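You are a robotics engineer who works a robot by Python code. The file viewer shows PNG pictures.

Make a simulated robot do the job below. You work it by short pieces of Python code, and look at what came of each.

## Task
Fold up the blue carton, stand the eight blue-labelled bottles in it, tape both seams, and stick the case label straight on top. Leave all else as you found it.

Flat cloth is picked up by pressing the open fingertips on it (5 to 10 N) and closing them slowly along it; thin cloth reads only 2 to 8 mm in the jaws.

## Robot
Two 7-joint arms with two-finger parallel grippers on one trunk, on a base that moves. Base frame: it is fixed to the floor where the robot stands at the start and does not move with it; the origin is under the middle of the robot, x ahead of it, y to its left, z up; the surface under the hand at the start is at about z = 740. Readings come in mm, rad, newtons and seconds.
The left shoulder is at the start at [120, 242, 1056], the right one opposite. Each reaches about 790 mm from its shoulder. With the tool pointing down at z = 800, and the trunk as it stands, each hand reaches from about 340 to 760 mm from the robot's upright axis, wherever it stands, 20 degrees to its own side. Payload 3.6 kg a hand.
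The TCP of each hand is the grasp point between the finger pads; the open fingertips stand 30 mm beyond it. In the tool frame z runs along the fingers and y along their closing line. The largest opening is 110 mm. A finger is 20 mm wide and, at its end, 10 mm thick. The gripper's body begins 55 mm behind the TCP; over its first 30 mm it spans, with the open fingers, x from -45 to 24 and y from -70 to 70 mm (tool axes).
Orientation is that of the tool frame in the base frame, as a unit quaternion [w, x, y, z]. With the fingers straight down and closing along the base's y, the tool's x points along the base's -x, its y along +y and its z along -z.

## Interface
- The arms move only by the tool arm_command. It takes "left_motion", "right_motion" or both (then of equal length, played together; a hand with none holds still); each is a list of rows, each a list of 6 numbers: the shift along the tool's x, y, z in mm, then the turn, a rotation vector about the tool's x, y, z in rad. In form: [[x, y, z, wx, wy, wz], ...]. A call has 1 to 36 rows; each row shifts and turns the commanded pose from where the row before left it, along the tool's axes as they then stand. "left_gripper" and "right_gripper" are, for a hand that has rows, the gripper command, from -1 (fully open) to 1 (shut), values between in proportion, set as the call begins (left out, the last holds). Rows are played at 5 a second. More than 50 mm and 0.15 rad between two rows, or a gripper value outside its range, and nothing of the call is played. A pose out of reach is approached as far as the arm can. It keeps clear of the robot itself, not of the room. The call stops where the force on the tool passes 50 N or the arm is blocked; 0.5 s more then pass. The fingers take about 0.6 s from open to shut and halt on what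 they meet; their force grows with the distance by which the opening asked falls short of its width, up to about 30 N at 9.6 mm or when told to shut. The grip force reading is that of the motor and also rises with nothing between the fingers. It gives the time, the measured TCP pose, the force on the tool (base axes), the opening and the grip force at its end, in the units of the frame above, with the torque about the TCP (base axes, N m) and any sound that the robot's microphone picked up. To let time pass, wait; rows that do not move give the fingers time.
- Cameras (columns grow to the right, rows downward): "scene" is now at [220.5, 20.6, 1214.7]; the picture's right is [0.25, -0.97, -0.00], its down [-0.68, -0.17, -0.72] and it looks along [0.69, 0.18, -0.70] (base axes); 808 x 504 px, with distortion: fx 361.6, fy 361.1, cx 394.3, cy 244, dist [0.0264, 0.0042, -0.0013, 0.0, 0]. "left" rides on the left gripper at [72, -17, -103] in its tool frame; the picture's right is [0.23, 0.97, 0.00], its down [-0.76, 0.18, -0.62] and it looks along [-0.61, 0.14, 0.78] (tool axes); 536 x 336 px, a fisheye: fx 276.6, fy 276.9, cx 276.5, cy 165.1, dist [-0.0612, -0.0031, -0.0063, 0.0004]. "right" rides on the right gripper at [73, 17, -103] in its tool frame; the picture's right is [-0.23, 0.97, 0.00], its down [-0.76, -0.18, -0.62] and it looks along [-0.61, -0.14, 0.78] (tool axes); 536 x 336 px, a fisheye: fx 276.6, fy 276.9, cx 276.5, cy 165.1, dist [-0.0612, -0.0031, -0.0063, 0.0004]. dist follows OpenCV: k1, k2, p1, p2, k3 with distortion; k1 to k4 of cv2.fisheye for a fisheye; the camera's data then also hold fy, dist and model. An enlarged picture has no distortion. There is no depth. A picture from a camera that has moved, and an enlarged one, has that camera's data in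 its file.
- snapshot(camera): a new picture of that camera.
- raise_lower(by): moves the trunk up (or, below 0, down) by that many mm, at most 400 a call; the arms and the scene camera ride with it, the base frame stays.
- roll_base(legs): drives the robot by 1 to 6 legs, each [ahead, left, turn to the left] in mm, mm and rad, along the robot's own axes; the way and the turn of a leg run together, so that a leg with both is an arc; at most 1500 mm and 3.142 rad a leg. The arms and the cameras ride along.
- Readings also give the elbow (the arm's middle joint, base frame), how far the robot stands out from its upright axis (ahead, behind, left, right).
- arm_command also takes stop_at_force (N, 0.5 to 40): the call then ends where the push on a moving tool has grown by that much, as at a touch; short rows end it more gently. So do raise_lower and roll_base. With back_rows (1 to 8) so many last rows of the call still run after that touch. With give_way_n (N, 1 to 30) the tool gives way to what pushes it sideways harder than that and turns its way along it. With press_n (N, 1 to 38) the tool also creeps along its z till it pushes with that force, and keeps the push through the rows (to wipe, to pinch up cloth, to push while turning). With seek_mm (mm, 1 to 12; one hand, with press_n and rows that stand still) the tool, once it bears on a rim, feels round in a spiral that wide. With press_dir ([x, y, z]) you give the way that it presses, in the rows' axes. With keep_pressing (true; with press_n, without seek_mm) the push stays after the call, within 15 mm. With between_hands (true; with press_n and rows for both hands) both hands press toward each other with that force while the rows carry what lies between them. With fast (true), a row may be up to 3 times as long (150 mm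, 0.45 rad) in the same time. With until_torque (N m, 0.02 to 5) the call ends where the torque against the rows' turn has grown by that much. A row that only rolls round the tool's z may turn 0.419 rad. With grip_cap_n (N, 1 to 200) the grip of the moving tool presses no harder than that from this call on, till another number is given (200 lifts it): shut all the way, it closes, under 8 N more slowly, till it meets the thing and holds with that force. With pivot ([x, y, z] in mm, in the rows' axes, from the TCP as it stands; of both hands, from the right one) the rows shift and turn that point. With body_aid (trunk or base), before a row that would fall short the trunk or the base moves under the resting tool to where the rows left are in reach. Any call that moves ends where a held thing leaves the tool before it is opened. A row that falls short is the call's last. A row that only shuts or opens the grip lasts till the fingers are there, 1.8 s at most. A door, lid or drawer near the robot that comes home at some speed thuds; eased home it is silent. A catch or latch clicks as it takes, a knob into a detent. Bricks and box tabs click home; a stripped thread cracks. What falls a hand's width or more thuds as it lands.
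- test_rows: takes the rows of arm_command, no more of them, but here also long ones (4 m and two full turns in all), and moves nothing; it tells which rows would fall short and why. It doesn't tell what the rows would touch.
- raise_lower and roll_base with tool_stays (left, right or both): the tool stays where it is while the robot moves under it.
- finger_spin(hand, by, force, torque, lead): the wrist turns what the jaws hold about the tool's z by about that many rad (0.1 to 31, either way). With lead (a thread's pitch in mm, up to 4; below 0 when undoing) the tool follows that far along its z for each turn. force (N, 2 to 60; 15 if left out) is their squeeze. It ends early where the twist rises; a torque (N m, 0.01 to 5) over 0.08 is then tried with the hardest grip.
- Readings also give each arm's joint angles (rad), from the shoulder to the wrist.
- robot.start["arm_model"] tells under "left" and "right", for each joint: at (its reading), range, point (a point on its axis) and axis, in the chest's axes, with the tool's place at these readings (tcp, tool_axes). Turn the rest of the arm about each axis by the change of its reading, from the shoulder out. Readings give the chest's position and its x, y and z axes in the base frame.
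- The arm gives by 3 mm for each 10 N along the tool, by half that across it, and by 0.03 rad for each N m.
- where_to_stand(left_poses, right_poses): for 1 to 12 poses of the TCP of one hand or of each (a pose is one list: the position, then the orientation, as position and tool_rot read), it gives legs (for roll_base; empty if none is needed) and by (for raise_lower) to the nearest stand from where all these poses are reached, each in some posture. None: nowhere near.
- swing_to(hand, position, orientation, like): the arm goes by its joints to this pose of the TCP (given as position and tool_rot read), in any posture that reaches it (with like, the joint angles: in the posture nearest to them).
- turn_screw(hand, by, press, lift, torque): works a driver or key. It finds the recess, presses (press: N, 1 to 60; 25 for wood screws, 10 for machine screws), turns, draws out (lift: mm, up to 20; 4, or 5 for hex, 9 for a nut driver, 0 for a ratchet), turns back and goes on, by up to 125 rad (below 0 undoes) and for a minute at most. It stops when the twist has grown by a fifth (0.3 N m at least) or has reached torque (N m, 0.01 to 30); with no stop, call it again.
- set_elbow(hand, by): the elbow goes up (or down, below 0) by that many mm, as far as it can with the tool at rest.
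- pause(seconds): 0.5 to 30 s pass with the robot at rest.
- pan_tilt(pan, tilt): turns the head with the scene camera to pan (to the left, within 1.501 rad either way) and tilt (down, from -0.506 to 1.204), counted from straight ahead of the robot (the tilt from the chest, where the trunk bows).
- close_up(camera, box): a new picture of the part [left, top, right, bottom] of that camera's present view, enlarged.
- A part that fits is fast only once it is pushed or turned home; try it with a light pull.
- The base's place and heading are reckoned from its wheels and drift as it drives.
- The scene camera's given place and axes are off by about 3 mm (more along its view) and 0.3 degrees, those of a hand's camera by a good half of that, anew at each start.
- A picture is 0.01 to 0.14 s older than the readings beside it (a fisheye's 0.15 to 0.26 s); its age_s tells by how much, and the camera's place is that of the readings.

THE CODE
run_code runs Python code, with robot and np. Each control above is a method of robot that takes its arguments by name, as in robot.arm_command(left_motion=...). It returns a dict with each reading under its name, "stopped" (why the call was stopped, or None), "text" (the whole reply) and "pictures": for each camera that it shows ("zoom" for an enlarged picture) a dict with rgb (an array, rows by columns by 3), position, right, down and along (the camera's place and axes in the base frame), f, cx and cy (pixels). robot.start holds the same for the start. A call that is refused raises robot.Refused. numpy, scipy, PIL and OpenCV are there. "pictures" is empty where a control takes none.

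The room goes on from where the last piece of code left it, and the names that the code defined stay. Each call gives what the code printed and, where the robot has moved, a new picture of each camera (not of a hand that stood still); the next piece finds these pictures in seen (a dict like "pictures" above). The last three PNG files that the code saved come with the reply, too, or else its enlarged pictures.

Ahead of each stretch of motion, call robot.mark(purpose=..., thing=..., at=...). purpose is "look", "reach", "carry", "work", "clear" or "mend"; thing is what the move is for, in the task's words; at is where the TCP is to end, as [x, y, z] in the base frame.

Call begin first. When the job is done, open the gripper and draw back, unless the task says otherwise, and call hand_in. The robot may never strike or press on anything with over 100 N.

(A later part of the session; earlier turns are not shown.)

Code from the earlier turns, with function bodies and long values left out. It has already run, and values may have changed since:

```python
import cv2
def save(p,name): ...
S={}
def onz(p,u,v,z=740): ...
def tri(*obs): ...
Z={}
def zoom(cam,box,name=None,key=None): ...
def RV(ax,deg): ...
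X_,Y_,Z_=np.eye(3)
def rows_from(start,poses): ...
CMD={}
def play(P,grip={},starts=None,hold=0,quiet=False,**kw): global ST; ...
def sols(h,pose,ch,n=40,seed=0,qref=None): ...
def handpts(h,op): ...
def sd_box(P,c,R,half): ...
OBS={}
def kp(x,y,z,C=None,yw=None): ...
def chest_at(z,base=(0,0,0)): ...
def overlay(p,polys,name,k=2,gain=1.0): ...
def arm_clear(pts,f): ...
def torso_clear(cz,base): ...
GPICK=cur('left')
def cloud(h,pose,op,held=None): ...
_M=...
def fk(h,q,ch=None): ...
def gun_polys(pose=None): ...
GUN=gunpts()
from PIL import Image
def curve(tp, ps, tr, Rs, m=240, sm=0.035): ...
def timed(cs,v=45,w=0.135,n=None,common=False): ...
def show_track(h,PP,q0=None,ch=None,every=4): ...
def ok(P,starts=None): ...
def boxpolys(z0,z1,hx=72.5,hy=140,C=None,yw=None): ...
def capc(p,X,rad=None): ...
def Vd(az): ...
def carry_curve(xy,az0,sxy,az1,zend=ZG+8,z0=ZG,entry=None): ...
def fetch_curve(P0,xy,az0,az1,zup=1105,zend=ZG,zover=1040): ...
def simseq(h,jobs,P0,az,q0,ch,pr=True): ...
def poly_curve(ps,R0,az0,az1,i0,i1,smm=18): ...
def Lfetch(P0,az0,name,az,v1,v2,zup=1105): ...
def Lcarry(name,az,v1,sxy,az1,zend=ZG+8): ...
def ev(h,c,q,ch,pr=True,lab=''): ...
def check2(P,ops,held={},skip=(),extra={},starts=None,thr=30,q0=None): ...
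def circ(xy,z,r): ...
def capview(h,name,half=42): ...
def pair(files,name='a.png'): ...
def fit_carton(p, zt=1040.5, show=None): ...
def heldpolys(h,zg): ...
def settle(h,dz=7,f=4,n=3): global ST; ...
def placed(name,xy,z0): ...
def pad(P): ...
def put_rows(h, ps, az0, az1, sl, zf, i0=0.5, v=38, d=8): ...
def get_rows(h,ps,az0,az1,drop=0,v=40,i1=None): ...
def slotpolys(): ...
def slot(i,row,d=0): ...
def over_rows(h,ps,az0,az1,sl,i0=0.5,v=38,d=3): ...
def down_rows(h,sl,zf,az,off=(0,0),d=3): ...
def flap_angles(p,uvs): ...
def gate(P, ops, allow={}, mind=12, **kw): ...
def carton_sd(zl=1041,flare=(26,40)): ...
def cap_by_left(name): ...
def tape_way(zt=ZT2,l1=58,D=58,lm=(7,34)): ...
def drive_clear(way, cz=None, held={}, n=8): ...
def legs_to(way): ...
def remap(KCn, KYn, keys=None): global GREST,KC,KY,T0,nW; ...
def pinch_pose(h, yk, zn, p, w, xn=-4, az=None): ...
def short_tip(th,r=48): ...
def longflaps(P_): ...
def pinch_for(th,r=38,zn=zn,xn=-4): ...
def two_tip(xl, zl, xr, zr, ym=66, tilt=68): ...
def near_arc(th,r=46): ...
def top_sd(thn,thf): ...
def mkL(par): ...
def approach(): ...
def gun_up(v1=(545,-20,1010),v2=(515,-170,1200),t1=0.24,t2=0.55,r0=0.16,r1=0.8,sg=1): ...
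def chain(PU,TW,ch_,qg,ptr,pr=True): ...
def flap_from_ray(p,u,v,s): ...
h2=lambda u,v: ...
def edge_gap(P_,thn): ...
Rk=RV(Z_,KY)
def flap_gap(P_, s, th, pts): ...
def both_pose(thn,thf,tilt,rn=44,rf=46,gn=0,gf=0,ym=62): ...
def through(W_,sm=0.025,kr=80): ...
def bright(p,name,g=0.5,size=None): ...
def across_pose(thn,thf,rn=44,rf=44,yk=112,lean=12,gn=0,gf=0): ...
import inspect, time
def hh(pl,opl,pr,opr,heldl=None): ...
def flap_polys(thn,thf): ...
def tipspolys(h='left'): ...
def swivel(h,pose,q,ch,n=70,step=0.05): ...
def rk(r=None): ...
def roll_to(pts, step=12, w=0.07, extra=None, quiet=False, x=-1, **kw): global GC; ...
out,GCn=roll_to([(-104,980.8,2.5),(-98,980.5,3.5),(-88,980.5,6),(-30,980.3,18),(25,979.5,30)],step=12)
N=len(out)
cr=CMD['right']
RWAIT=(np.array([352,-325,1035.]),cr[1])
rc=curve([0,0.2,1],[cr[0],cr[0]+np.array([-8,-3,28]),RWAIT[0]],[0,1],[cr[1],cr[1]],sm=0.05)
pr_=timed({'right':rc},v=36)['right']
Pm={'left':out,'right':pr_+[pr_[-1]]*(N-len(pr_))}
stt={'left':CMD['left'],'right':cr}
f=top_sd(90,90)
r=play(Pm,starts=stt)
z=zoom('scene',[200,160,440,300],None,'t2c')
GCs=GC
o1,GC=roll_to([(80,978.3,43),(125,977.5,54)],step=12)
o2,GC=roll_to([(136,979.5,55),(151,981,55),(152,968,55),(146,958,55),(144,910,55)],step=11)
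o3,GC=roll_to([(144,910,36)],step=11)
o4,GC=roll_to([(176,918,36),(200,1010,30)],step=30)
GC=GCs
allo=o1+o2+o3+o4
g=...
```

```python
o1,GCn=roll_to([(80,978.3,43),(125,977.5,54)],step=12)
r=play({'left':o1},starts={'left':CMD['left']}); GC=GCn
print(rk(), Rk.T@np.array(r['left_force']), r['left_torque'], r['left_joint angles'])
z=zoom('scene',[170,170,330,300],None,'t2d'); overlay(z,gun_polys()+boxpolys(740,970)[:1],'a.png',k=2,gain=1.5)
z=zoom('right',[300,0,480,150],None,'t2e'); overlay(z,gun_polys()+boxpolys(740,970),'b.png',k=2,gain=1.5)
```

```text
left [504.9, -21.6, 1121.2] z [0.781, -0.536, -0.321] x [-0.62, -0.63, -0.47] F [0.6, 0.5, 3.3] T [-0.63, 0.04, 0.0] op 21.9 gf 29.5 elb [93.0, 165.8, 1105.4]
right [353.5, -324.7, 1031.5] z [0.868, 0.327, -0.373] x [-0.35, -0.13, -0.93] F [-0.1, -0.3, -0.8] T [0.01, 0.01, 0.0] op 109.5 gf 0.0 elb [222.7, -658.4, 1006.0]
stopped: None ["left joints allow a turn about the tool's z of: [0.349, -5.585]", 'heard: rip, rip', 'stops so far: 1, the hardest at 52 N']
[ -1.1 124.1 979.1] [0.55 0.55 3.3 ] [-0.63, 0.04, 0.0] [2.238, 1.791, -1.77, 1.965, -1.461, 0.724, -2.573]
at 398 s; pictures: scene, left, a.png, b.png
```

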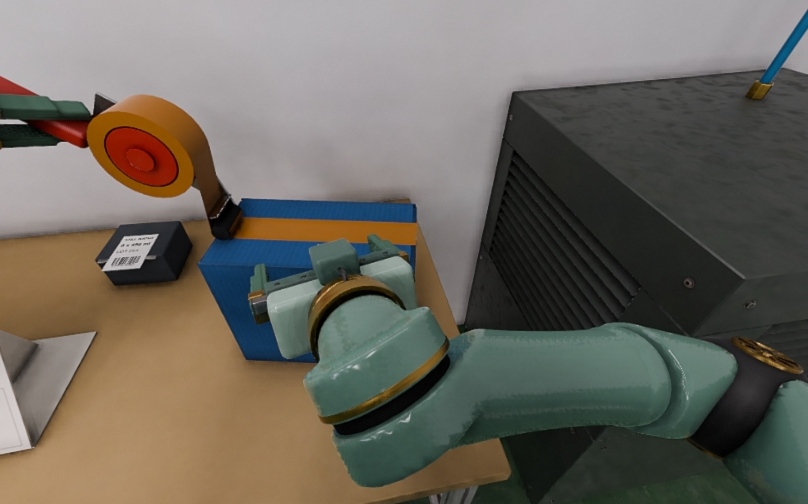

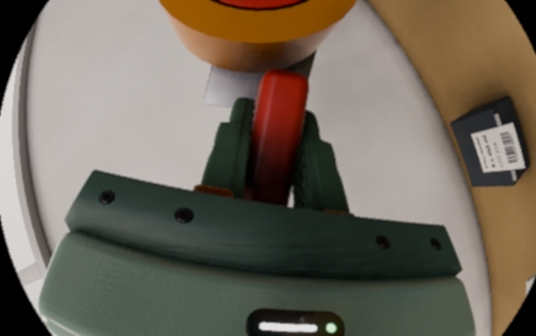

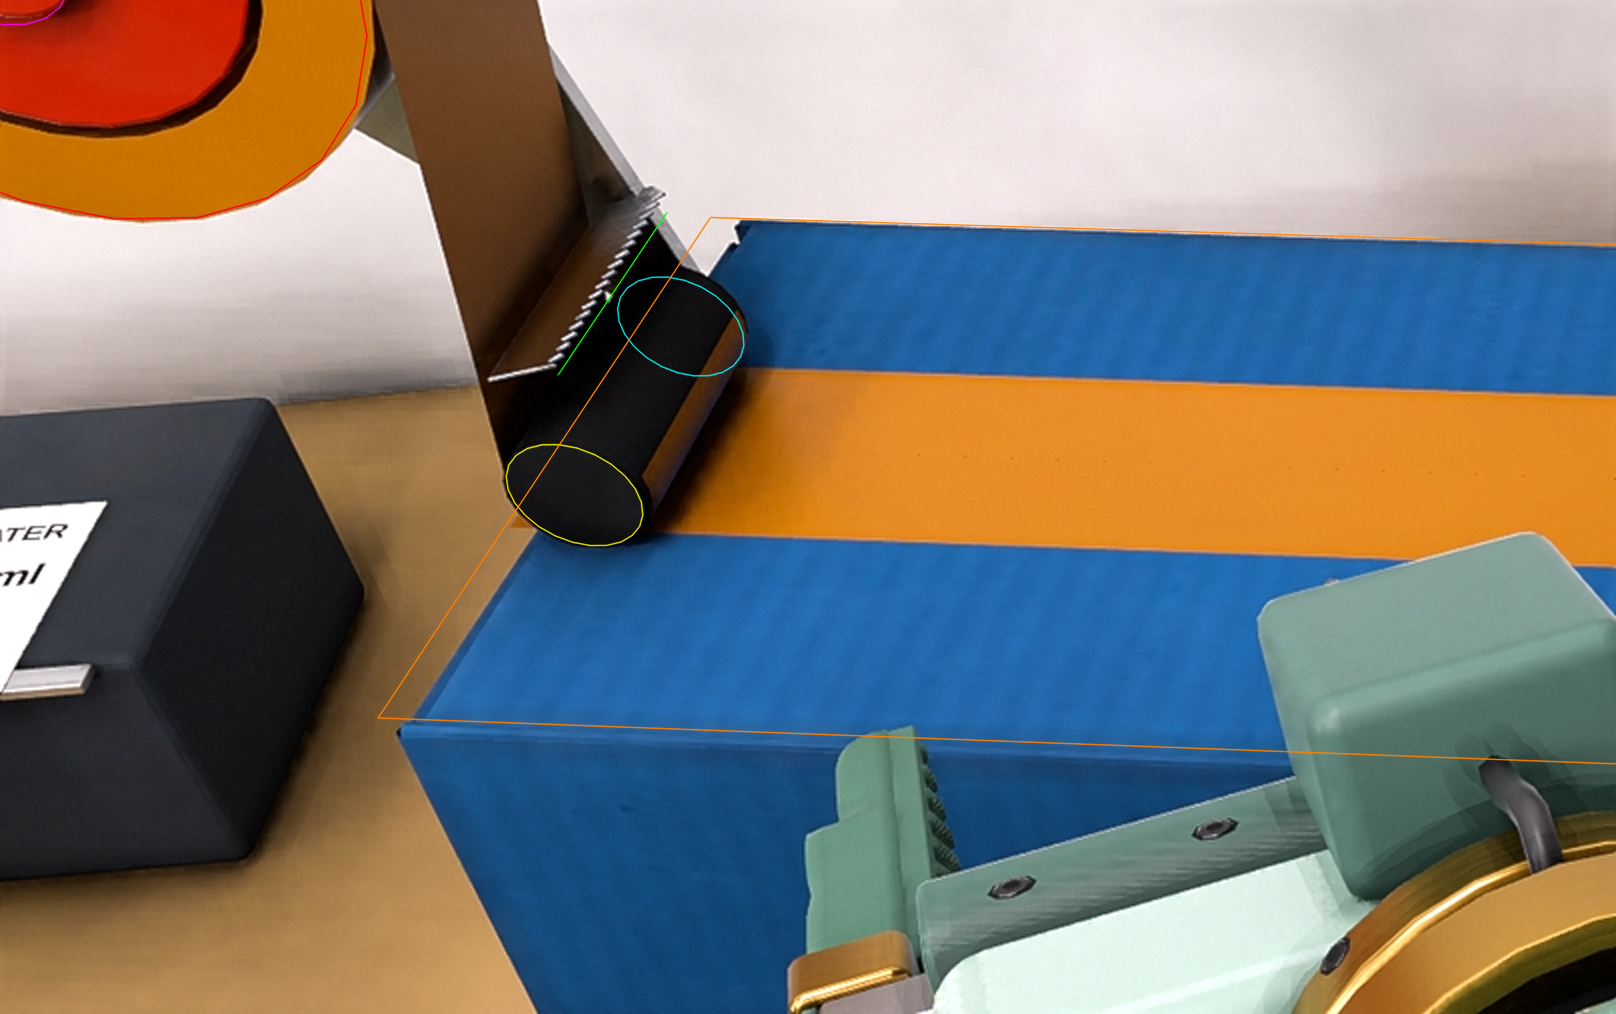

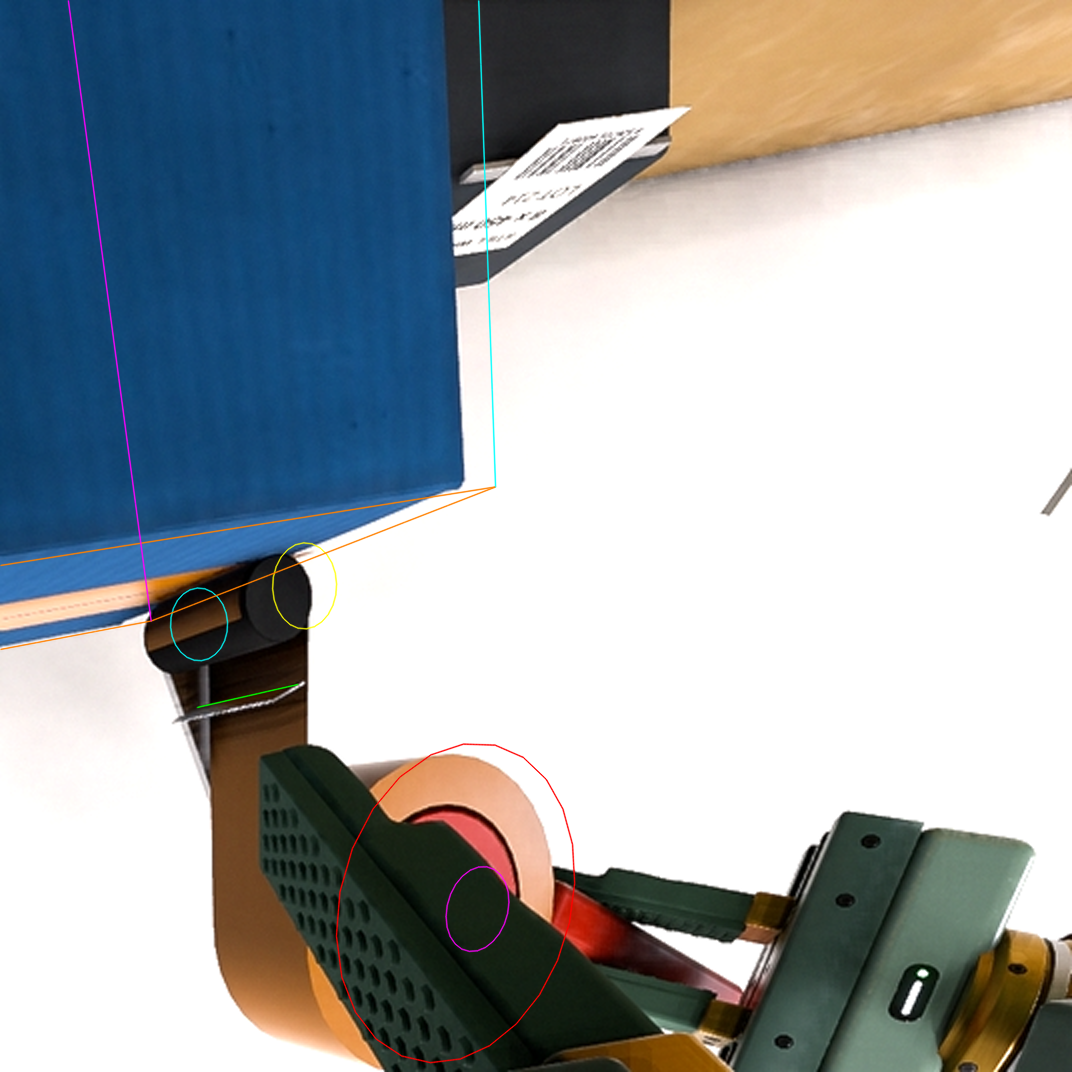

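```python
o2,GCn=roll_to([(139,977.5,55),(150,975,55),(150.5,966,55),(146,957,55),(143.5,946,55)],step=10)
if ok({'left':o2},{'left':CMD['left']}):
    r=play({'left':o2},starts={'left':CMD['left']}); GC=GCn
    F=Rk.T@np.array(r['left_force']); print(rk(),F, r['left_torque'])
    if 2<F[1]<9 and abs(F[2]+4)<5 and not r['stopped']:
        o2,GCn=roll_to([(143.5,910,55)],step=10)
        if ok({'left':o2},{'left':CMD['left']}):
            r=play({'left':o2},starts={'left':CMD['left']}); GC=GCn
            F=Rk.T@np.array(r['left_force']); print(rk(),F, r['left_torque'],r['left_joint angles'])
```

```text
TEST: every row is in reach
left [507.9, 3.0, 1085.8] z [0.782, -0.527, -0.334] x [-0.62, -0.62, -0.48] F [0.9, 4.0, -3.5] T [0.78, -0.05, 0.0] op 21.9 gf 30.2 elb [83.1, 165.6, 1095.0]
right [353.8, -324.1, 1032.7] z [0.869, 0.326, -0.371] x [-0.35, -0.13, -0.93] F [0.2, 0.0, -0.1] T [-0.02, -0.02, 0.0] op 109.5 gf 0.1 elb [220.3, -656.2, 1004.0]
stopped: None ["left joints allow a turn about the tool's z of: [0.175, -6.283]", 'stops so far: 1, the hardest at 52 N']
[ -0.1 152.4 940.2] [ 0.54  4.06 -3.5 ] [0.78, -0.05, 0.0]
TEST: every row is in reach
left [510.6, 2.1, 1049.2] z [0.781, -0.529, -0.332] x [-0.62, -0.62, -0.48] F [0.4, 3.4, -3.2] T [0.81, -0.01, -0.01] op 21.9 gf 30.3 elb [80.0, 165.8, 1093.3]
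right [353.8, -324.3, 1032.7] z [0.869, 0.326, -0.371] x [-0.35, -0.13, -0.93] F [0.0, -0.6, 0.3] T [0.0, -0.02, 0.0] op 109.5 gf 0.0 elb [220.3, -656.2, 1004.0]
stopped: None ["left joints allow a turn about the tool's z of: [0.175, -6.283]", 'heard: rip', 'stops so far: 1, the hardest at 52 N']
[  2.5 151.6 903.7] [ 0.1   3.42 -3.2 ] [0.81, -0.01, -0.01] [2.255, 1.838, -1.993, 1.909, -1.279, 0.576, -2.831]
at 401 s; pictures: scene, left
```

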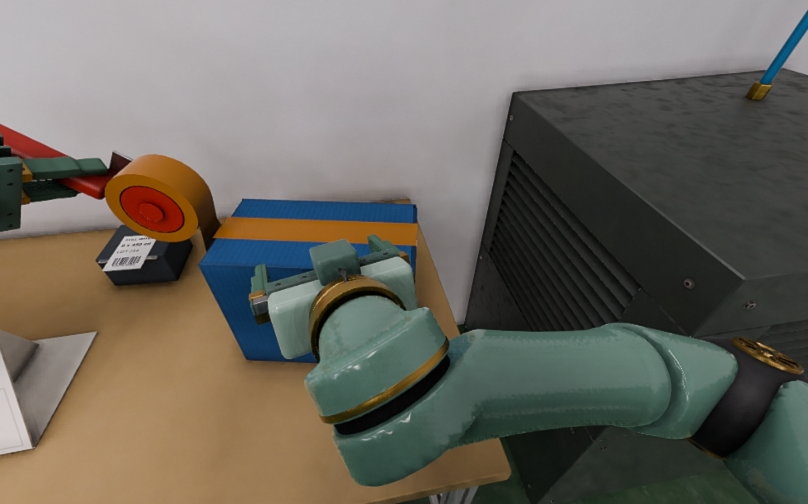

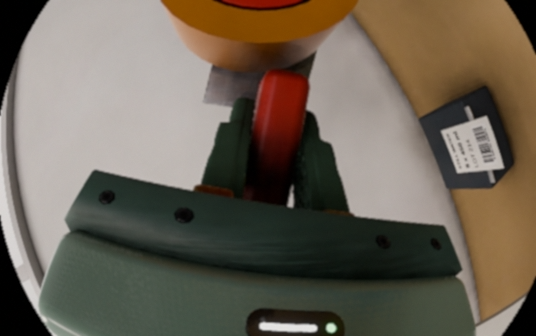

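```python
zb=zoom('left',[415,75,530,200],'a.png','lab_b')
o3,GCn=roll_to([(143.5,910,37)],step=10)
if ok({'left':o3},{'left':CMD['left']}):
    r=play({'left':o3},starts={'left':CMD['left']}); GC=GCn
    F=Rk.T@np.array(r['left_force']); print(rk(),F, r['left_torque'],r.get('heard'))
```

```text
TEST: every row is in reach
left [504.7, -47.2, 1090.1] z [0.796, -0.399, -0.455] x [-0.6, -0.43, -0.67] F [1.6, 12.5, 2.7] T [1.07, -0.07, -0.08] op 22.3 gf 29.9 elb [106.7, 166.4, 1116.6]
right [353.4, -322.9, 1034.1] z [0.869, 0.327, -0.371] x [-0.35, -0.13, -0.93] F [0.2, 0.4, 0.4] T [0.02, 0.02, -0.01] op 109.5 gf 0.0 elb [220.9, -656.9, 1008.1]
stopped: None ["left joints allow a turn about the tool's z of: [0.524, -5.411]", 'heard: snap', 'stops so far: 1, the hardest at 52 N']
[  2.  154.3 908.3] [ 0.49 12.59  2.7 ] [1.07, -0.07, -0.08] snap
at 403 s; pictures: scene, left, a.png
```

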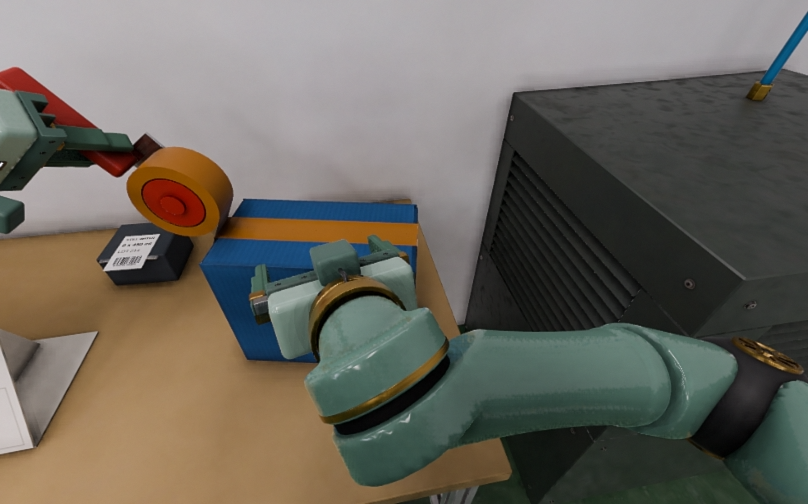

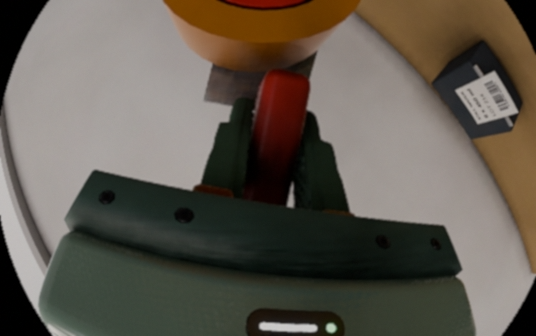

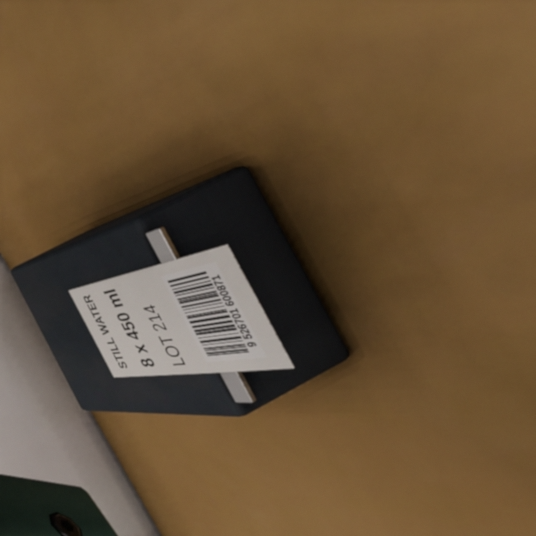

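```python
zc=zoom('left',[425,35,530,145],'a.png','lab_c'); zs=zoom('scene',[90,215,200,295],'b.png','lab_s')
def label_corners(p,guess):
    # refine a bright quadrilateral by fitting its four edges
    g=cv2.GaussianBlur(p['rgb'].astype(np.float32).mean(2),(0,0),0.7); guess=np.array(guess,float); cen=guess.mean(0); L_=[]
    for i in range(4):
        a,b=guess[i],guess[(i+1)%4]; t=(b-a)/np.linalg.norm(b-a); n=np.array([-t[1],t[0]]); n*=np.sign(n@(a-cen)); pts=[]
        for s in np.linspace(0.08,0.92,40):
            c=a+(b-a)*s; ds=np.arange(-4,4.01,0.25); xy=c+ds[:,None]*n
            if xy.min()<1 or xy[:,0].max()>g.shape[1]-2 or xy[:,1].max()>g.shape[0]-2: continue
            v=cv2.remap(g,xy[:,0].astype(np.float32)[None],xy[:,1].astype(np.float32)[None],cv2.INTER_LINEAR)[0]; d=-np.gradient(v); k=d.argmax()
            if d[k]>3: pts.append(xy[k])
        l=cv2.fitLine(np.array(pts,np.float32),cv2.DIST_HUBER,0,0.01,0.01).ravel(); L_.append(np.cross([l[2],l[3],1],[l[2]+l[0],l[3]+l[1],1]))
    out=[np.cross(L_[i-1],L_[i]) for i in range(4)]
    return np.array([o[:2]/o[2] for o in out])
# order: top-left, top-right, bottom-right, bottom-left (as the text reads)
LCa=label_corners(Z['lab_a'],[(-2,265),(180,219),(303,460),(143,519)]); LCb=label_corners(Z['lab_b'],[(114,377),(69,289),(228,244),(294,368)])
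print(LCa,LCb); print(GPICK[0],GPICK[1])
```

```text
[[ -6.36 265.42]
 [179.3  218.03]
 [302.36 459.34]
 [139.52 520.96]] [[113.37 377.48]
 [ 67.23 289.41]
 [227.65 243.5 ]
 [295.05 368.61]]
[644.1 364.2 776.6] [[-0.17  0.98 -0.12]
 [ 0.8   0.21  0.56]
 [ 0.57  0.   -0.82]]
at 403 s; pictures: a.png, b.png
```

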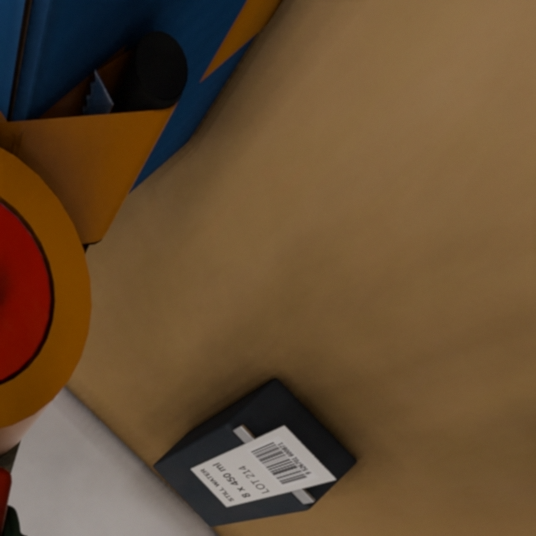

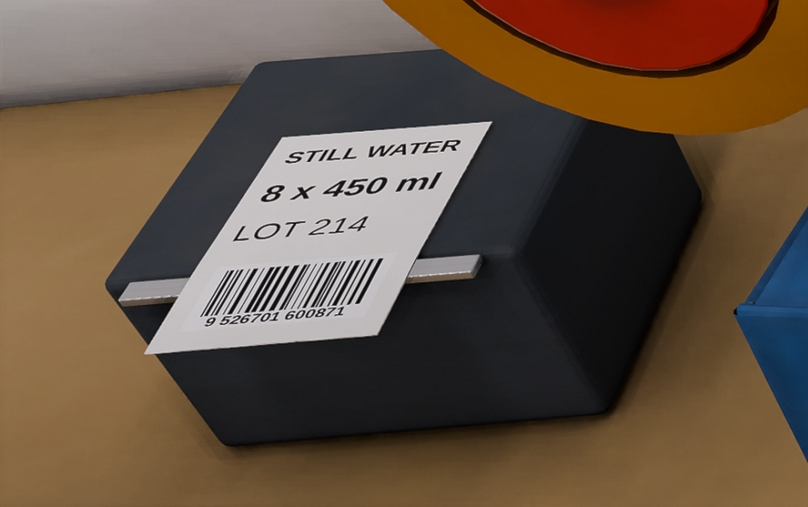

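```python
LCs=label_corners(Z['lab_s'],[(281,137),(492,122),(378,334),(145,354)]); print(LCs)
LAB=[]
for i in range(4):
    X1,e1=tri((Z['lab_a'],*LCa[i]),(Z['lab_b'],*LCb[i])); X2,e2=tri((Z['lab_a'],*LCa[i]),(Z['lab_b'],*LCb[i]),(Z['lab_s'],*LCs[i])); X3,e3=tri((Z['lab_a'],*LCa[i]),(Z['lab_s'],*LCs[i]))
    print(i,X1.round(1),e1,X2.round(1),e2,X3.round(1),e3); LAB.append(X2)
LAB=np.array(LAB)
print([round(float(np.linalg.norm(LAB[i]-LAB[(i+1)%4])),1) for i in range(4)], np.degrees(np.arctan2(*(LAB[0]+LAB[1]-LAB[2]-LAB[3])[[1,0]])))
for k,C in (('lab_a',LCa),('lab_b',LCb),('lab_s',LCs)):
    print(k,Z[k]['position'].round())
    for zz in (805,810,815):
        X=np.array([onz(Z[k],*c,zz) for c in C]); print('  ',zz,X.mean(0).round(1),[round(float(np.linalg.norm(X[i]-X[(i+1)%4])),1) for i in range(4)],round(float(np.degrees(np.arctan2(*(X[0]+X[1]-X[2]-X[3])[[1,0]]))),1))
# bar ends and dispenser corners
print('bar R',tri((Z['lab_a'],318,386),(Z['lab_b'],162,228),(Z['lab_s'],477,264)))
print('bar L',tri((Z['lab_a'],53,474),(Z['lab_b'],254,402),(Z['lab_s'],119,300)))
print('base front R',tri((Z['lab_a'],384,412),(Z['lab_b'],246,166),(Z['lab_s'],607,412)))
print('base front L',tri((Z['lab_b'],350,355),(Z['lab_s'],226,446)))
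```

```text
[[280.92 137.  ]
 [491.36 121.04]
 [373.92 335.09]
 [139.91 354.51]]
0 [677.6 137.1 812.1] [0.1, 0.1] [674.  136.4 814.8] [2.3, 0.8, 3.0] [709.  171.5 784.6] [0.7, 0.7]
1 [670.7  68.7 822.5] [0.2, 0.2] [670.4  68.7 822.4] [0.1, 0.4, 0.6] [670.3  68.7 822.2] [0.3, 0.3]
2 [584.6  64.3 813.5] [1.2, 1.2] [583.2  65.  814.2] [1.8, 1.9, 2.6] [585.7  69.  810.3] [1.5, 1.5]
3 [579.2 128.5 813.1] [0.7, 0.7] [578.7 130.2 812.5] [1.1, 1.9, 2.6] [580.8 135.6 808.8] [0.7, 0.7]
[68.2, 87.6, 65.3, 95.5] 3.0948696270948326
lab_a [557.   5. 920.]
   805 [636.3 108.8 805. ] [65.8, 103.7, 68.7, 104.1] 4.6
   810 [632.8 104.2 810. ] [62.9, 99.2, 65.7, 99.6] 4.6
   815 [629.4  99.7 815. ] [60.1, 94.7, 62.7, 95.1] 4.6
lab_b [ 382.    2. 1063.]
   805 [638.3 103.  805. ] [67.7, 102.0, 66.9, 101.8] 4.9
   810 [633.3 101.  810. ] [66.3, 100.0, 65.6, 99.9] 4.9
   815 [628.4  99.1 815. ] [65.0, 98.0, 64.3, 97.9] 4.9
lab_s [  89. -381. 1293.]
   805 [638.1 112.9 805. ] [65.4, 100.3, 65.3, 100.2] 5.4
   810 [632.4 107.8 810. ] [64.7, 99.3, 64.6, 99.2] 5.4
   815 [626.8 102.7 815. ] [64.1, 98.3, 64.0, 98.2] 5.4
bar R (array([609.51,  48.62, 815.  ]), [1.4, 2.0, 0.9])
bar L (array([604.13, 151.3 , 810.35]), [1.6, 2.2, 2.6])
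base front R (array([619.77,  42.46, 740.79]), [1.9, 2.2, 1.2])
base front L (array([603.15, 152.55, 747.29]), [1.2, 1.2])
at 403 s; pictures: none, as the robot has not moved
```

```python
print(list(Z.keys())); print(list(S.keys()))
for k,n in (('s4','a.png'),('lab_s2c','b.png')):
    if k in Z: save(Z[k],n)
```

```text
['c1', 'c2', 'gun0', 'gunS', 'gunL', 'gunR', 'noseS', 'noseL', 'noseR', 'labS', 'c3', 'c4', 'c5', 'hand', 'botfar', 'botr', 'c6', 'foldR', 'foldL', 'foldR2', 'u1', 'u2', 'u3', 'u4', 'u5', 'u6', 'u7', 'u8', 't1', 't2', 't3', 't4', 't5', 't6', 't7', 't8', 't9', 't10', 'gunL2', 'gunL3', 'gunH', 't11', 't12', 'gunH2', 't13', 't14', 'gunH3', 'n1', 't15', 'n2', 'disp0', 'turn0', 'turn1', 'turn2', 'farb', 'turn3', 'k1', 'h1', 'h2', 'lab_s2c', 'k2', 'full', 'f1', 'f2', 'f3', 'kb', 's4', 'gunT', 'f4', 'kb2', 'rz', 'gap1', 'gap2', 'in_top', 'pinch1', 'pinch2', 'lab_a', 'topR', 'topL', 'gun_g2', 'roller2', 't2a', 't2b', 't2c', 't2d', 't2e', 'lab_b', 'lab_c', 'lab_s']
['L', 'D', 'R', '0', 'rw0', 'lw0', 'L2', 'lw1', 'rw1', 'R2', 'M1', 'fr', 'fl', 'rw2', 'lw2', 'M2', 'lw3', 'g0', 'g1', 's_now', 'rleg', 's_turn', 'lgunrest', 'lgunrest2', 's_turn2', 'bot1', 'lab_top1', 's2c', 's3', 's5']
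at 403 s; pictures: a.png, b.png
```

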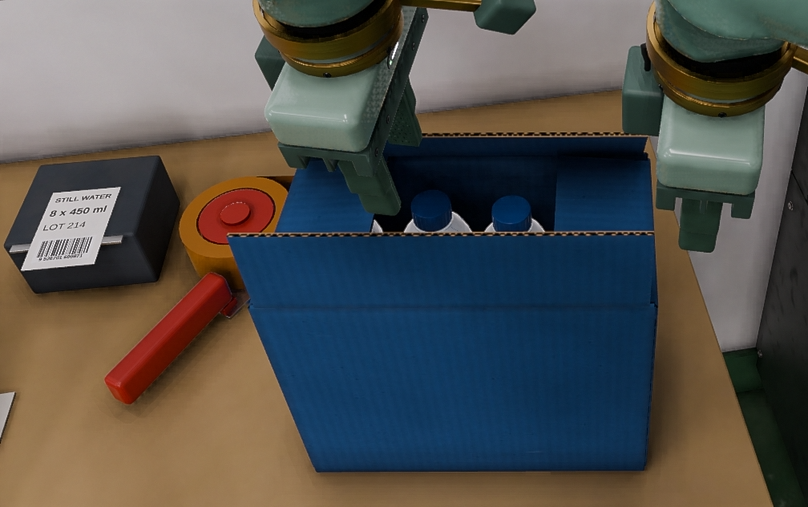

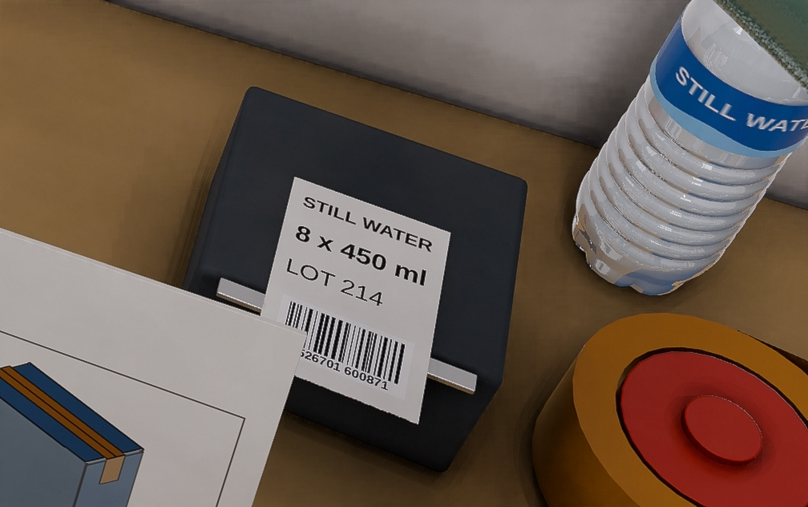

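```python
p0=robot.start['pictures']['scene']; Image.fromarray(cv2.resize(p0['rgb'],None,fx=2,fy=2,interpolation=cv2.INTER_CUBIC)).save('a.png')
ims=[cv2.resize(S[k]['rgb'],(808,504)) for k in ('L','D','s2c','s3')]
Image.fromarray(np.vstack([np.hstack(ims[:2]),np.hstack(ims[2:])])).save('b.png')
```

```text
at 403 s; pictures: a.png, b.png
```

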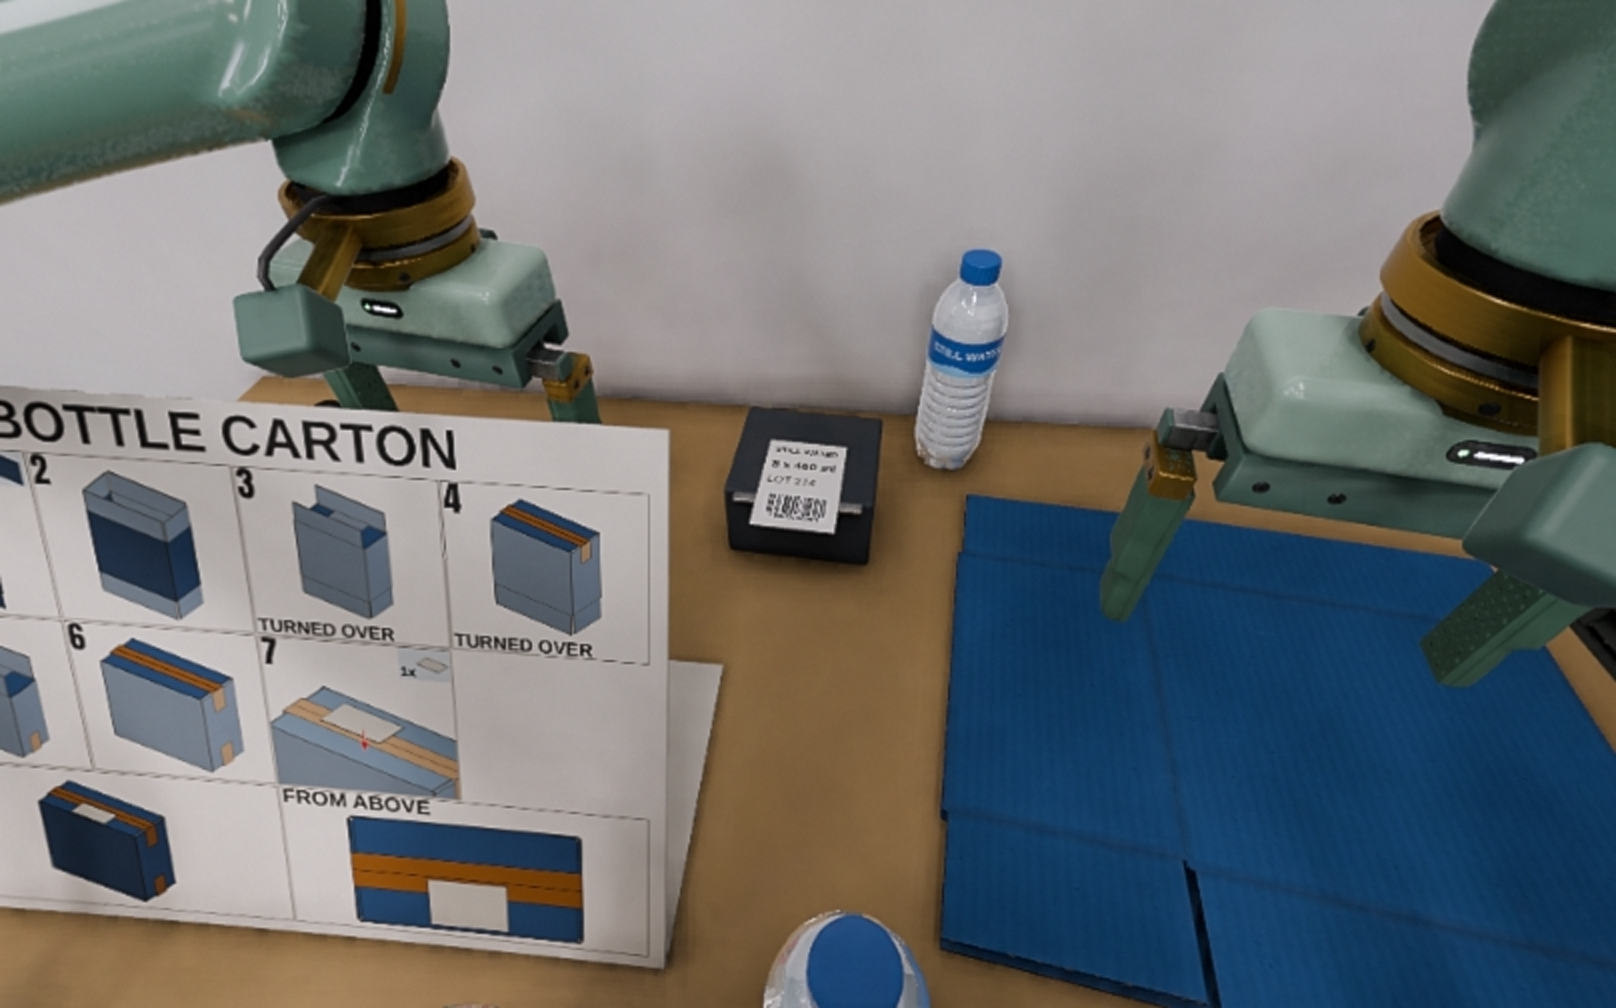

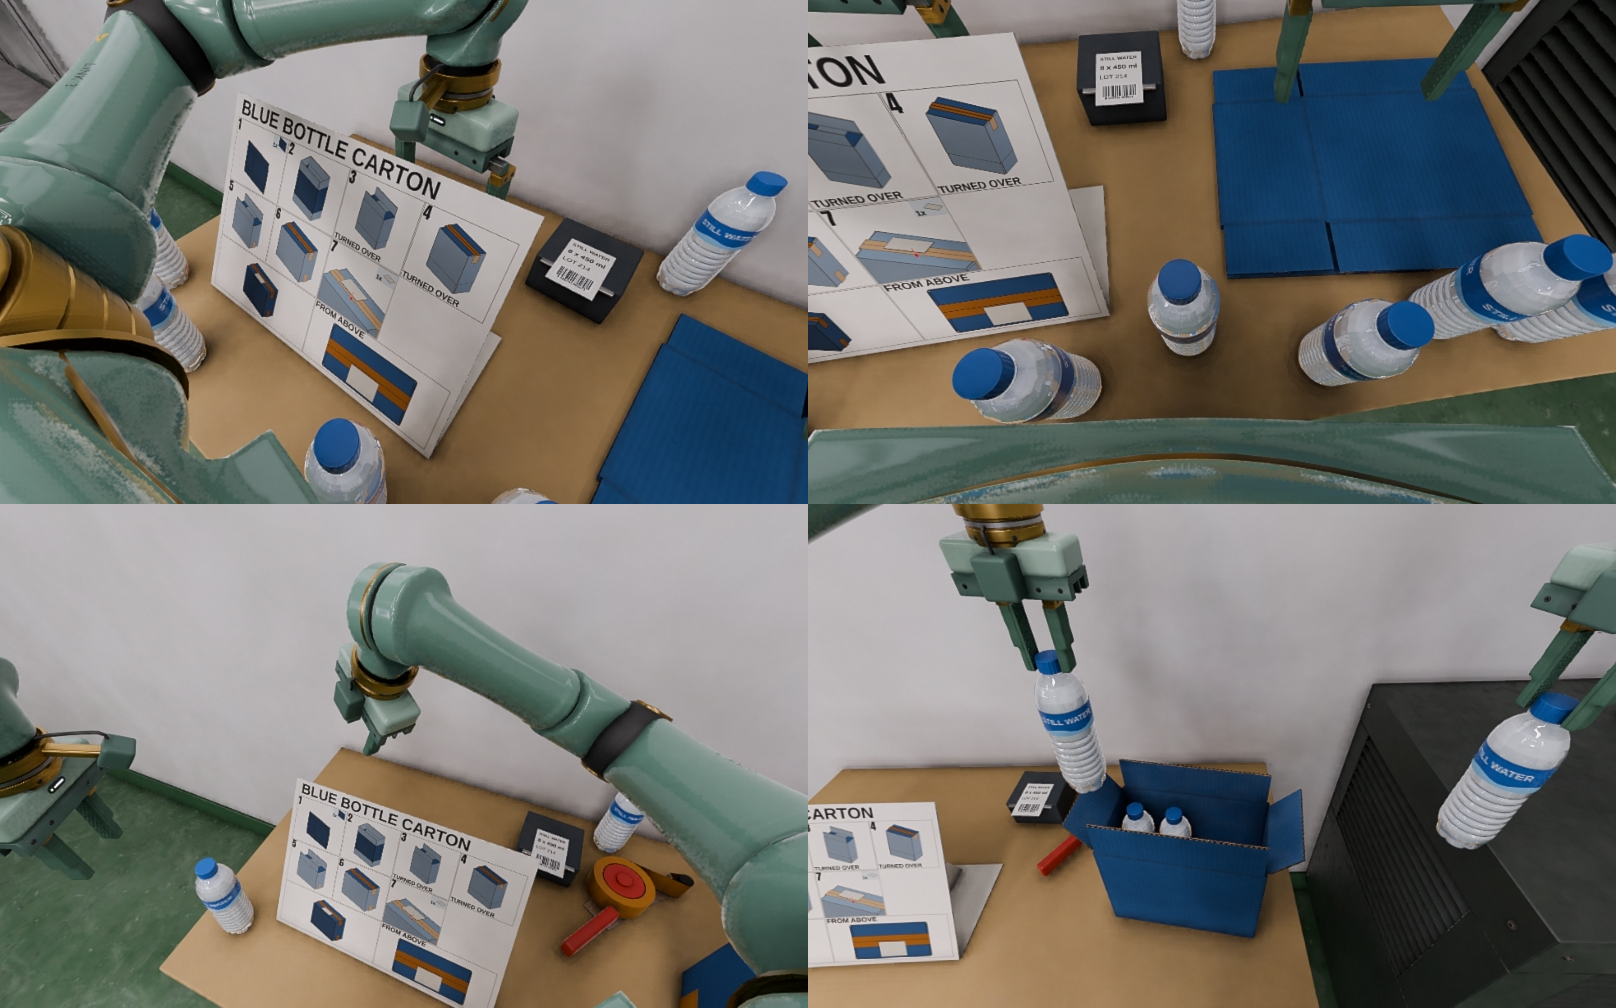

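```python
LC=np.array([630.,101.5,811.]); LYAW=4.9
def lab_grip(al,side=1,tilt=6,u=-35.,v=-12.):
    # tool pose in the label's frame (x: toward the text's top, y: text left, z up); tips' centre at (u,v)
    a=np.radians(al); zv=np.array([np.cos(a),np.sin(a),0]); xv=side*np.array([np.sin(a),-np.cos(a),0]); R=np.stack([xv,np.cross(zv,xv),zv],1)
    return np.array([u,v,0])-30*zv,R
def lab_pick(al,side=1,tilt=6,u=-35.,v=-12.,back=0,dz=0):
    p,R=lab_grip(al,side,u=u,v=v); RL=RV(Z_,LYAW); R2=RL@R; c=LC+RL@(p+24*R[:,2])
    R2=RV(np.cross(Z_,R2[:,2]),tilt)@R2
    return (c-(24+back)*R2[:,2]+[0,0,dz],R2)
def lab_place(g,th,x=-36,y=0,z=972,dz=0):
    # label's far edge on the top, gripped end raised by th
    RL=Rk@RV(Z_,-90)@RV(Y_,th); c=kp(x,y-50,z+dz)-RL@np.array([50,0,0])
    return (c+RL@g[0],RL@g[1])
OB2={k:OBS[k] for k in ('table','wall','unit','card','disp')}; OB2['top']=top_sd(90,90)
for al in (30,40,50,60):
  for side in (1,-1):
    pk=lab_pick(al,side); g=lab_grip(al,side); H=cloud('left',pk,16)
    s='al %d side %d pick '%(al,side)+str({k:round(float(f(H).min())) for k,f in OB2.items() if k in('table','card','disp','top')})
    for th in (10,14):
        pl_=lab_place(g,th); D=handpts('left',1); s+=' th%d '%th+str({k:round(float(OB2['top'](pl_[0]+v@pl_[1].T).min())) for k,v in D.items()})
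    print(s)
```

```text
al 30 side 1 pick {'table': 16, 'card': 106, 'disp': 7, 'top': 45} th10 {'fing': 2, 'body': -3, 'cam': 81, 'wrist': 42} th14 {'fing': 8, 'body': -3, 'cam': 87, 'wrist': 45}
al 30 side -1 pick {'table': 16, 'card': 70, 'disp': 7, 'top': 45} th10 {'fing': 2, 'body': -3, 'cam': 24, 'wrist': 42} th14 {'fing': 8, 'body': -3, 'cam': 30, 'wrist': 45}
al 40 side 1 pick {'table': 16, 'card': 128, 'disp': 5, 'top': 10} th10 {'fing': 2, 'body': -1, 'cam': 94, 'wrist': 50} th14 {'fing': 8, 'body': 8, 'cam': 97, 'wrist': 53}
al 40 side -1 pick {'table': 16, 'card': 94, 'disp': 5, 'top': 10} th10 {'fing': 2, 'body': 11, 'cam': 22, 'wrist': 50} th14 {'fing': 8, 'body': 11, 'cam': 28, 'wrist': 53}
al 50 side 1 pick {'table': 16, 'card': 147, 'disp': 4, 'top': -9} th10 {'fing': 2, 'body': 11, 'cam': 100, 'wrist': 62} th14 {'fing': 8, 'body': 15, 'cam': 102, 'wrist': 66}
al 50 side -1 pick {'table': 16, 'card': 115, 'disp': 4, 'top': -9} th10 {'fing': 2, 'body': 25, 'cam': 30, 'wrist': 62} th14 {'fing': 8, 'body': 25, 'cam': 34, 'wrist': 66}
al 60 side 1 pick {'table': 16, 'card': 161, 'disp': 3, 'top': -22} th10 {'fing': 2, 'body': 26, 'cam': 103, 'wrist': 78} th14 {'fing': 7, 'body': 28, 'cam': 104, 'wrist': 82}
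al 60 side -1 pick {'table': 16, 'card': 137, 'disp': 3, 'top': -22} th10 {'fing': 2, 'body': 37, 'cam': 42, 'wrist': 78} th14 {'fing': 7, 'body': 37, 'cam': 45, 'wrist': 82}
at 403 s; pictures: none, as the robot has not moved
```

```python
def torso_sd(ch_):
    c,Cx=ch_
    return lambda P_: sd_box(P_,c+Cx@np.array([0,0,-120]),Cx,np.array([135,150,200]))
def best(h,pose,ch_,ob,n=14,qref=None):
    out=[]
    for q,pts in sols(h,pose,ch_,n=n,qref=qref):
        sw=swivel(h,pose,q,ch_,n=30,step=0.12)+[(q,pts[3],0)]; b=None
        for qq,e,m in sw:
            pt=fk(h,qq,ch_)[2]; rg=_M[h]['rg']; m=np.minimum(qq-rg[:,0],rg[:,1]-qq).min()
            d={k:arm_clear(pt,f) for k,f in ob.items()}; ts=torso_sd(ch_); d['torso']=float((ts(np.array([pt[3]+(pt[5]-pt[3])*t for t in (0,.25,.5,.75,1)]))-50).min())+25
            k=min(d,key=d.get); sc=min(d[k],m*250,80)
            if b is None or sc>b[0]: b=(round(float(sc)),k,round(float(d[k])),round(float(m),2),qq.round(2),e.round())
        if not any(np.sign(o[4][5])==np.sign(b[4][5]) and abs(o[4][6]-b[4][6])<2.5 and o[0]>=b[0] for o in out): out.append(b)
    return sorted(out,key=lambda o:-o[0])
AL=35; gL=lab_grip(AL,1,v=-19); PK=lab_pick(AL,1,v=-19); PLc=lab_place(gL,14)
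D=handpts('left',1); print({k:round(float(OB2['top'](PLc[0]+v@PLc[1].T).min())) for k,v in D.items()},{k:round(float(f(cloud('left',PK,16)).min())) for k,f in OB2.items()})
t0=time.time()
for st_,czs in (((10,20,-42),(1130,1220)),((-95,-357,-13.6),(1130,)),((0,-100,-30),(1130,1220))):
    for cz in czs:
        b=(st_[0],st_[1],np.radians(st_[2])); ch_=chest_at(cz,b); print(st_,cz,torso_clear(cz,b))
        for nm,h,pose in (('gun','left',GPICK),('pick','left',PK),('place','left',PLc),('pickR','right',PK)):
            print('   ',nm,best(h,pose,ch_,OB2)[:2])
print(time.time()-t0)
```

```text
{'fing': 8, 'body': 8, 'cam': 100, 'wrist': 53} {'table': 16, 'wall': 234, 'unit': 640, 'card': 123, 'disp': 6, 'top': 17}
(10, 20, -42) 1130 ('table', 33)
    gun [(80, 'card', 80, 0.72, array([-0.44,  1.76, -0.27,  1.49, -2.09,  1.37,  2.22]), array([ 488.,  329., 1150.])), (80, 'card', 81, 0.7, array([-0.45,  1.77, -0.27,  1.49,  1.83, -1.36, -0.15]), array([ 490.,  326., 1152.]))]
    pick [(21, 'table', 21, 0.26, array([ 0.06, -0.15,  0.05,  1.89,  1.09,  1.62, -0.67]), array([200., 115., 816.])), (21, 'table', 21, 0.16, array([ 0.06, -0.15,  0.05,  1.89, -1.08, -1.62, -2.84]), array([200., 115., 816.]))]
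    place []
    pickR []
(10, 20, -42) 1220 ('table', 52)
    gun [(80, 'card', 81, 0.62, array([ 0.96,  1.29, -1.69,  1.1 , -2.24,  1.42,  2.13]), array([ 473.,  321., 1139.])), (80, 'card', 82, 0.83, array([ 0.99,  1.29, -1.73,  1.1 ,  1.72, -1.41, -0.21]), array([ 474.,  320., 1140.]))]
    pick [(37, 'top', 37, 0.34, array([ 0.1 , -0.06,  0.  ,  1.43,  1.08,  1.71, -0.38]), array([223., 129., 906.])), (37, 'top', 37, 0.37, array([ 0.11, -0.04, -0.02,  1.43, -0.99, -1.74, -2.47]), array([227., 134., 906.]))]
    place [(63, 'top', 99, 0.25, array([ 1.58,  0.61, -2.18,  2.26,  2.23,  1.7 , -0.24]), array([ 521.,  100., 1172.])), (63, 'top', 99, 0.25, array([ 1.65,  0.57, -2.27,  2.26,  0.17, -1.74, -2.25]), array([ 520.,   86., 1189.]))]
    pickR []
(-95, -357, -13.6) 1130 ('table', 165)
    gun []
    pick [(37, 'top', 37, 0.46, array([ 0.42,  0.05,  0.5 ,  1.48,  1.85,  0.56, -0.62]), array([ 149., -136.,  827.])), (37, 'top', 37, 0.16, array([ 0.32,  0.59, -0.13,  1.48, -0.56, -1.17, -2.84]), array([150.,   8., 869.]))]
    place [(51, 'top', 99, 0.21, array([ 1.9 ,  1.57, -2.04,  2.31,  0.84,  0.07,  1.87]), array([ 155.,  152., 1116.])), (51, 'table', 52, 0.21, array([ 0.27,  0.3 ,  0.41,  2.31, -2.29,  1.6 , -2.75]), array([121., -56., 833.]))]
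    pickR []
(0, -100, -30) 1130 ('table', 44)
    gun [(58, 'card', 58, 0.26, array([1.76, 0.5 , 2.31, 1.13, 0.26, 0.71, 1.19]), array([ 516.,   76., 1100.])), (51, 'card', 51, 0.38, array([ 1.67,  0.44,  2.18,  1.13, -2.21, -0.78, -1.72]), array([ 514.,   61., 1079.]))]
    pick [(26, 'table', 26, 0.58, array([ 0.03,  0.22, -0.15,  1.94,  1.34,  1.76, -0.7 ]), array([213., 131., 821.])), (25, 'table', 25, 0.58, array([ 0.03,  0.22, -0.15,  1.94,  1.34,  1.75, -0.7 ]), array([211., 130., 820.]))]
    place []
    pickR []
(0, -100, -30) 1220 ('table', 80)
    gun [(32, 'card', 32, 0.14, array([ 1.22,  0.9 , -2.43,  0.47,  2.27, -1.15, -0.8 ]), array([ 442.,  192., 1103.])), (31, 'card', 31, 0.19, array([ 1.21,  0.91, -2.37,  0.47, -1.56,  1.17,  1.71]), array([ 441.,  194., 1102.]))]
    pick [(37, 'top', 37, 0.34, array([ 0.06, -0.06,  0.1 ,  1.48,  1.19,  1.32, -0.25]), array([175.,  58., 905.])), (37, 'top', 37, 0.33, array([ 0.07, -0.07,  0.11,  1.48, -1.23, -1.31, -2.66]), array([174.,  56., 905.]))]
    place [(34, 'torso', 93, 0.14, array([ 1.71,  0.7 , -2.41,  2.38,  2.1 ,  1.53, -0.08]), array([ 484.,  113., 1200.])), (34, 'card', 43, 0.14, array([ 1.19,  0.92, -1.82,  2.38, -0.23, -1.22, -2.84]), array([ 447.,  187., 1110.]))]
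    pickR []
5.37384295463562
at 403 s; pictures: none, as the robot has not moved
```

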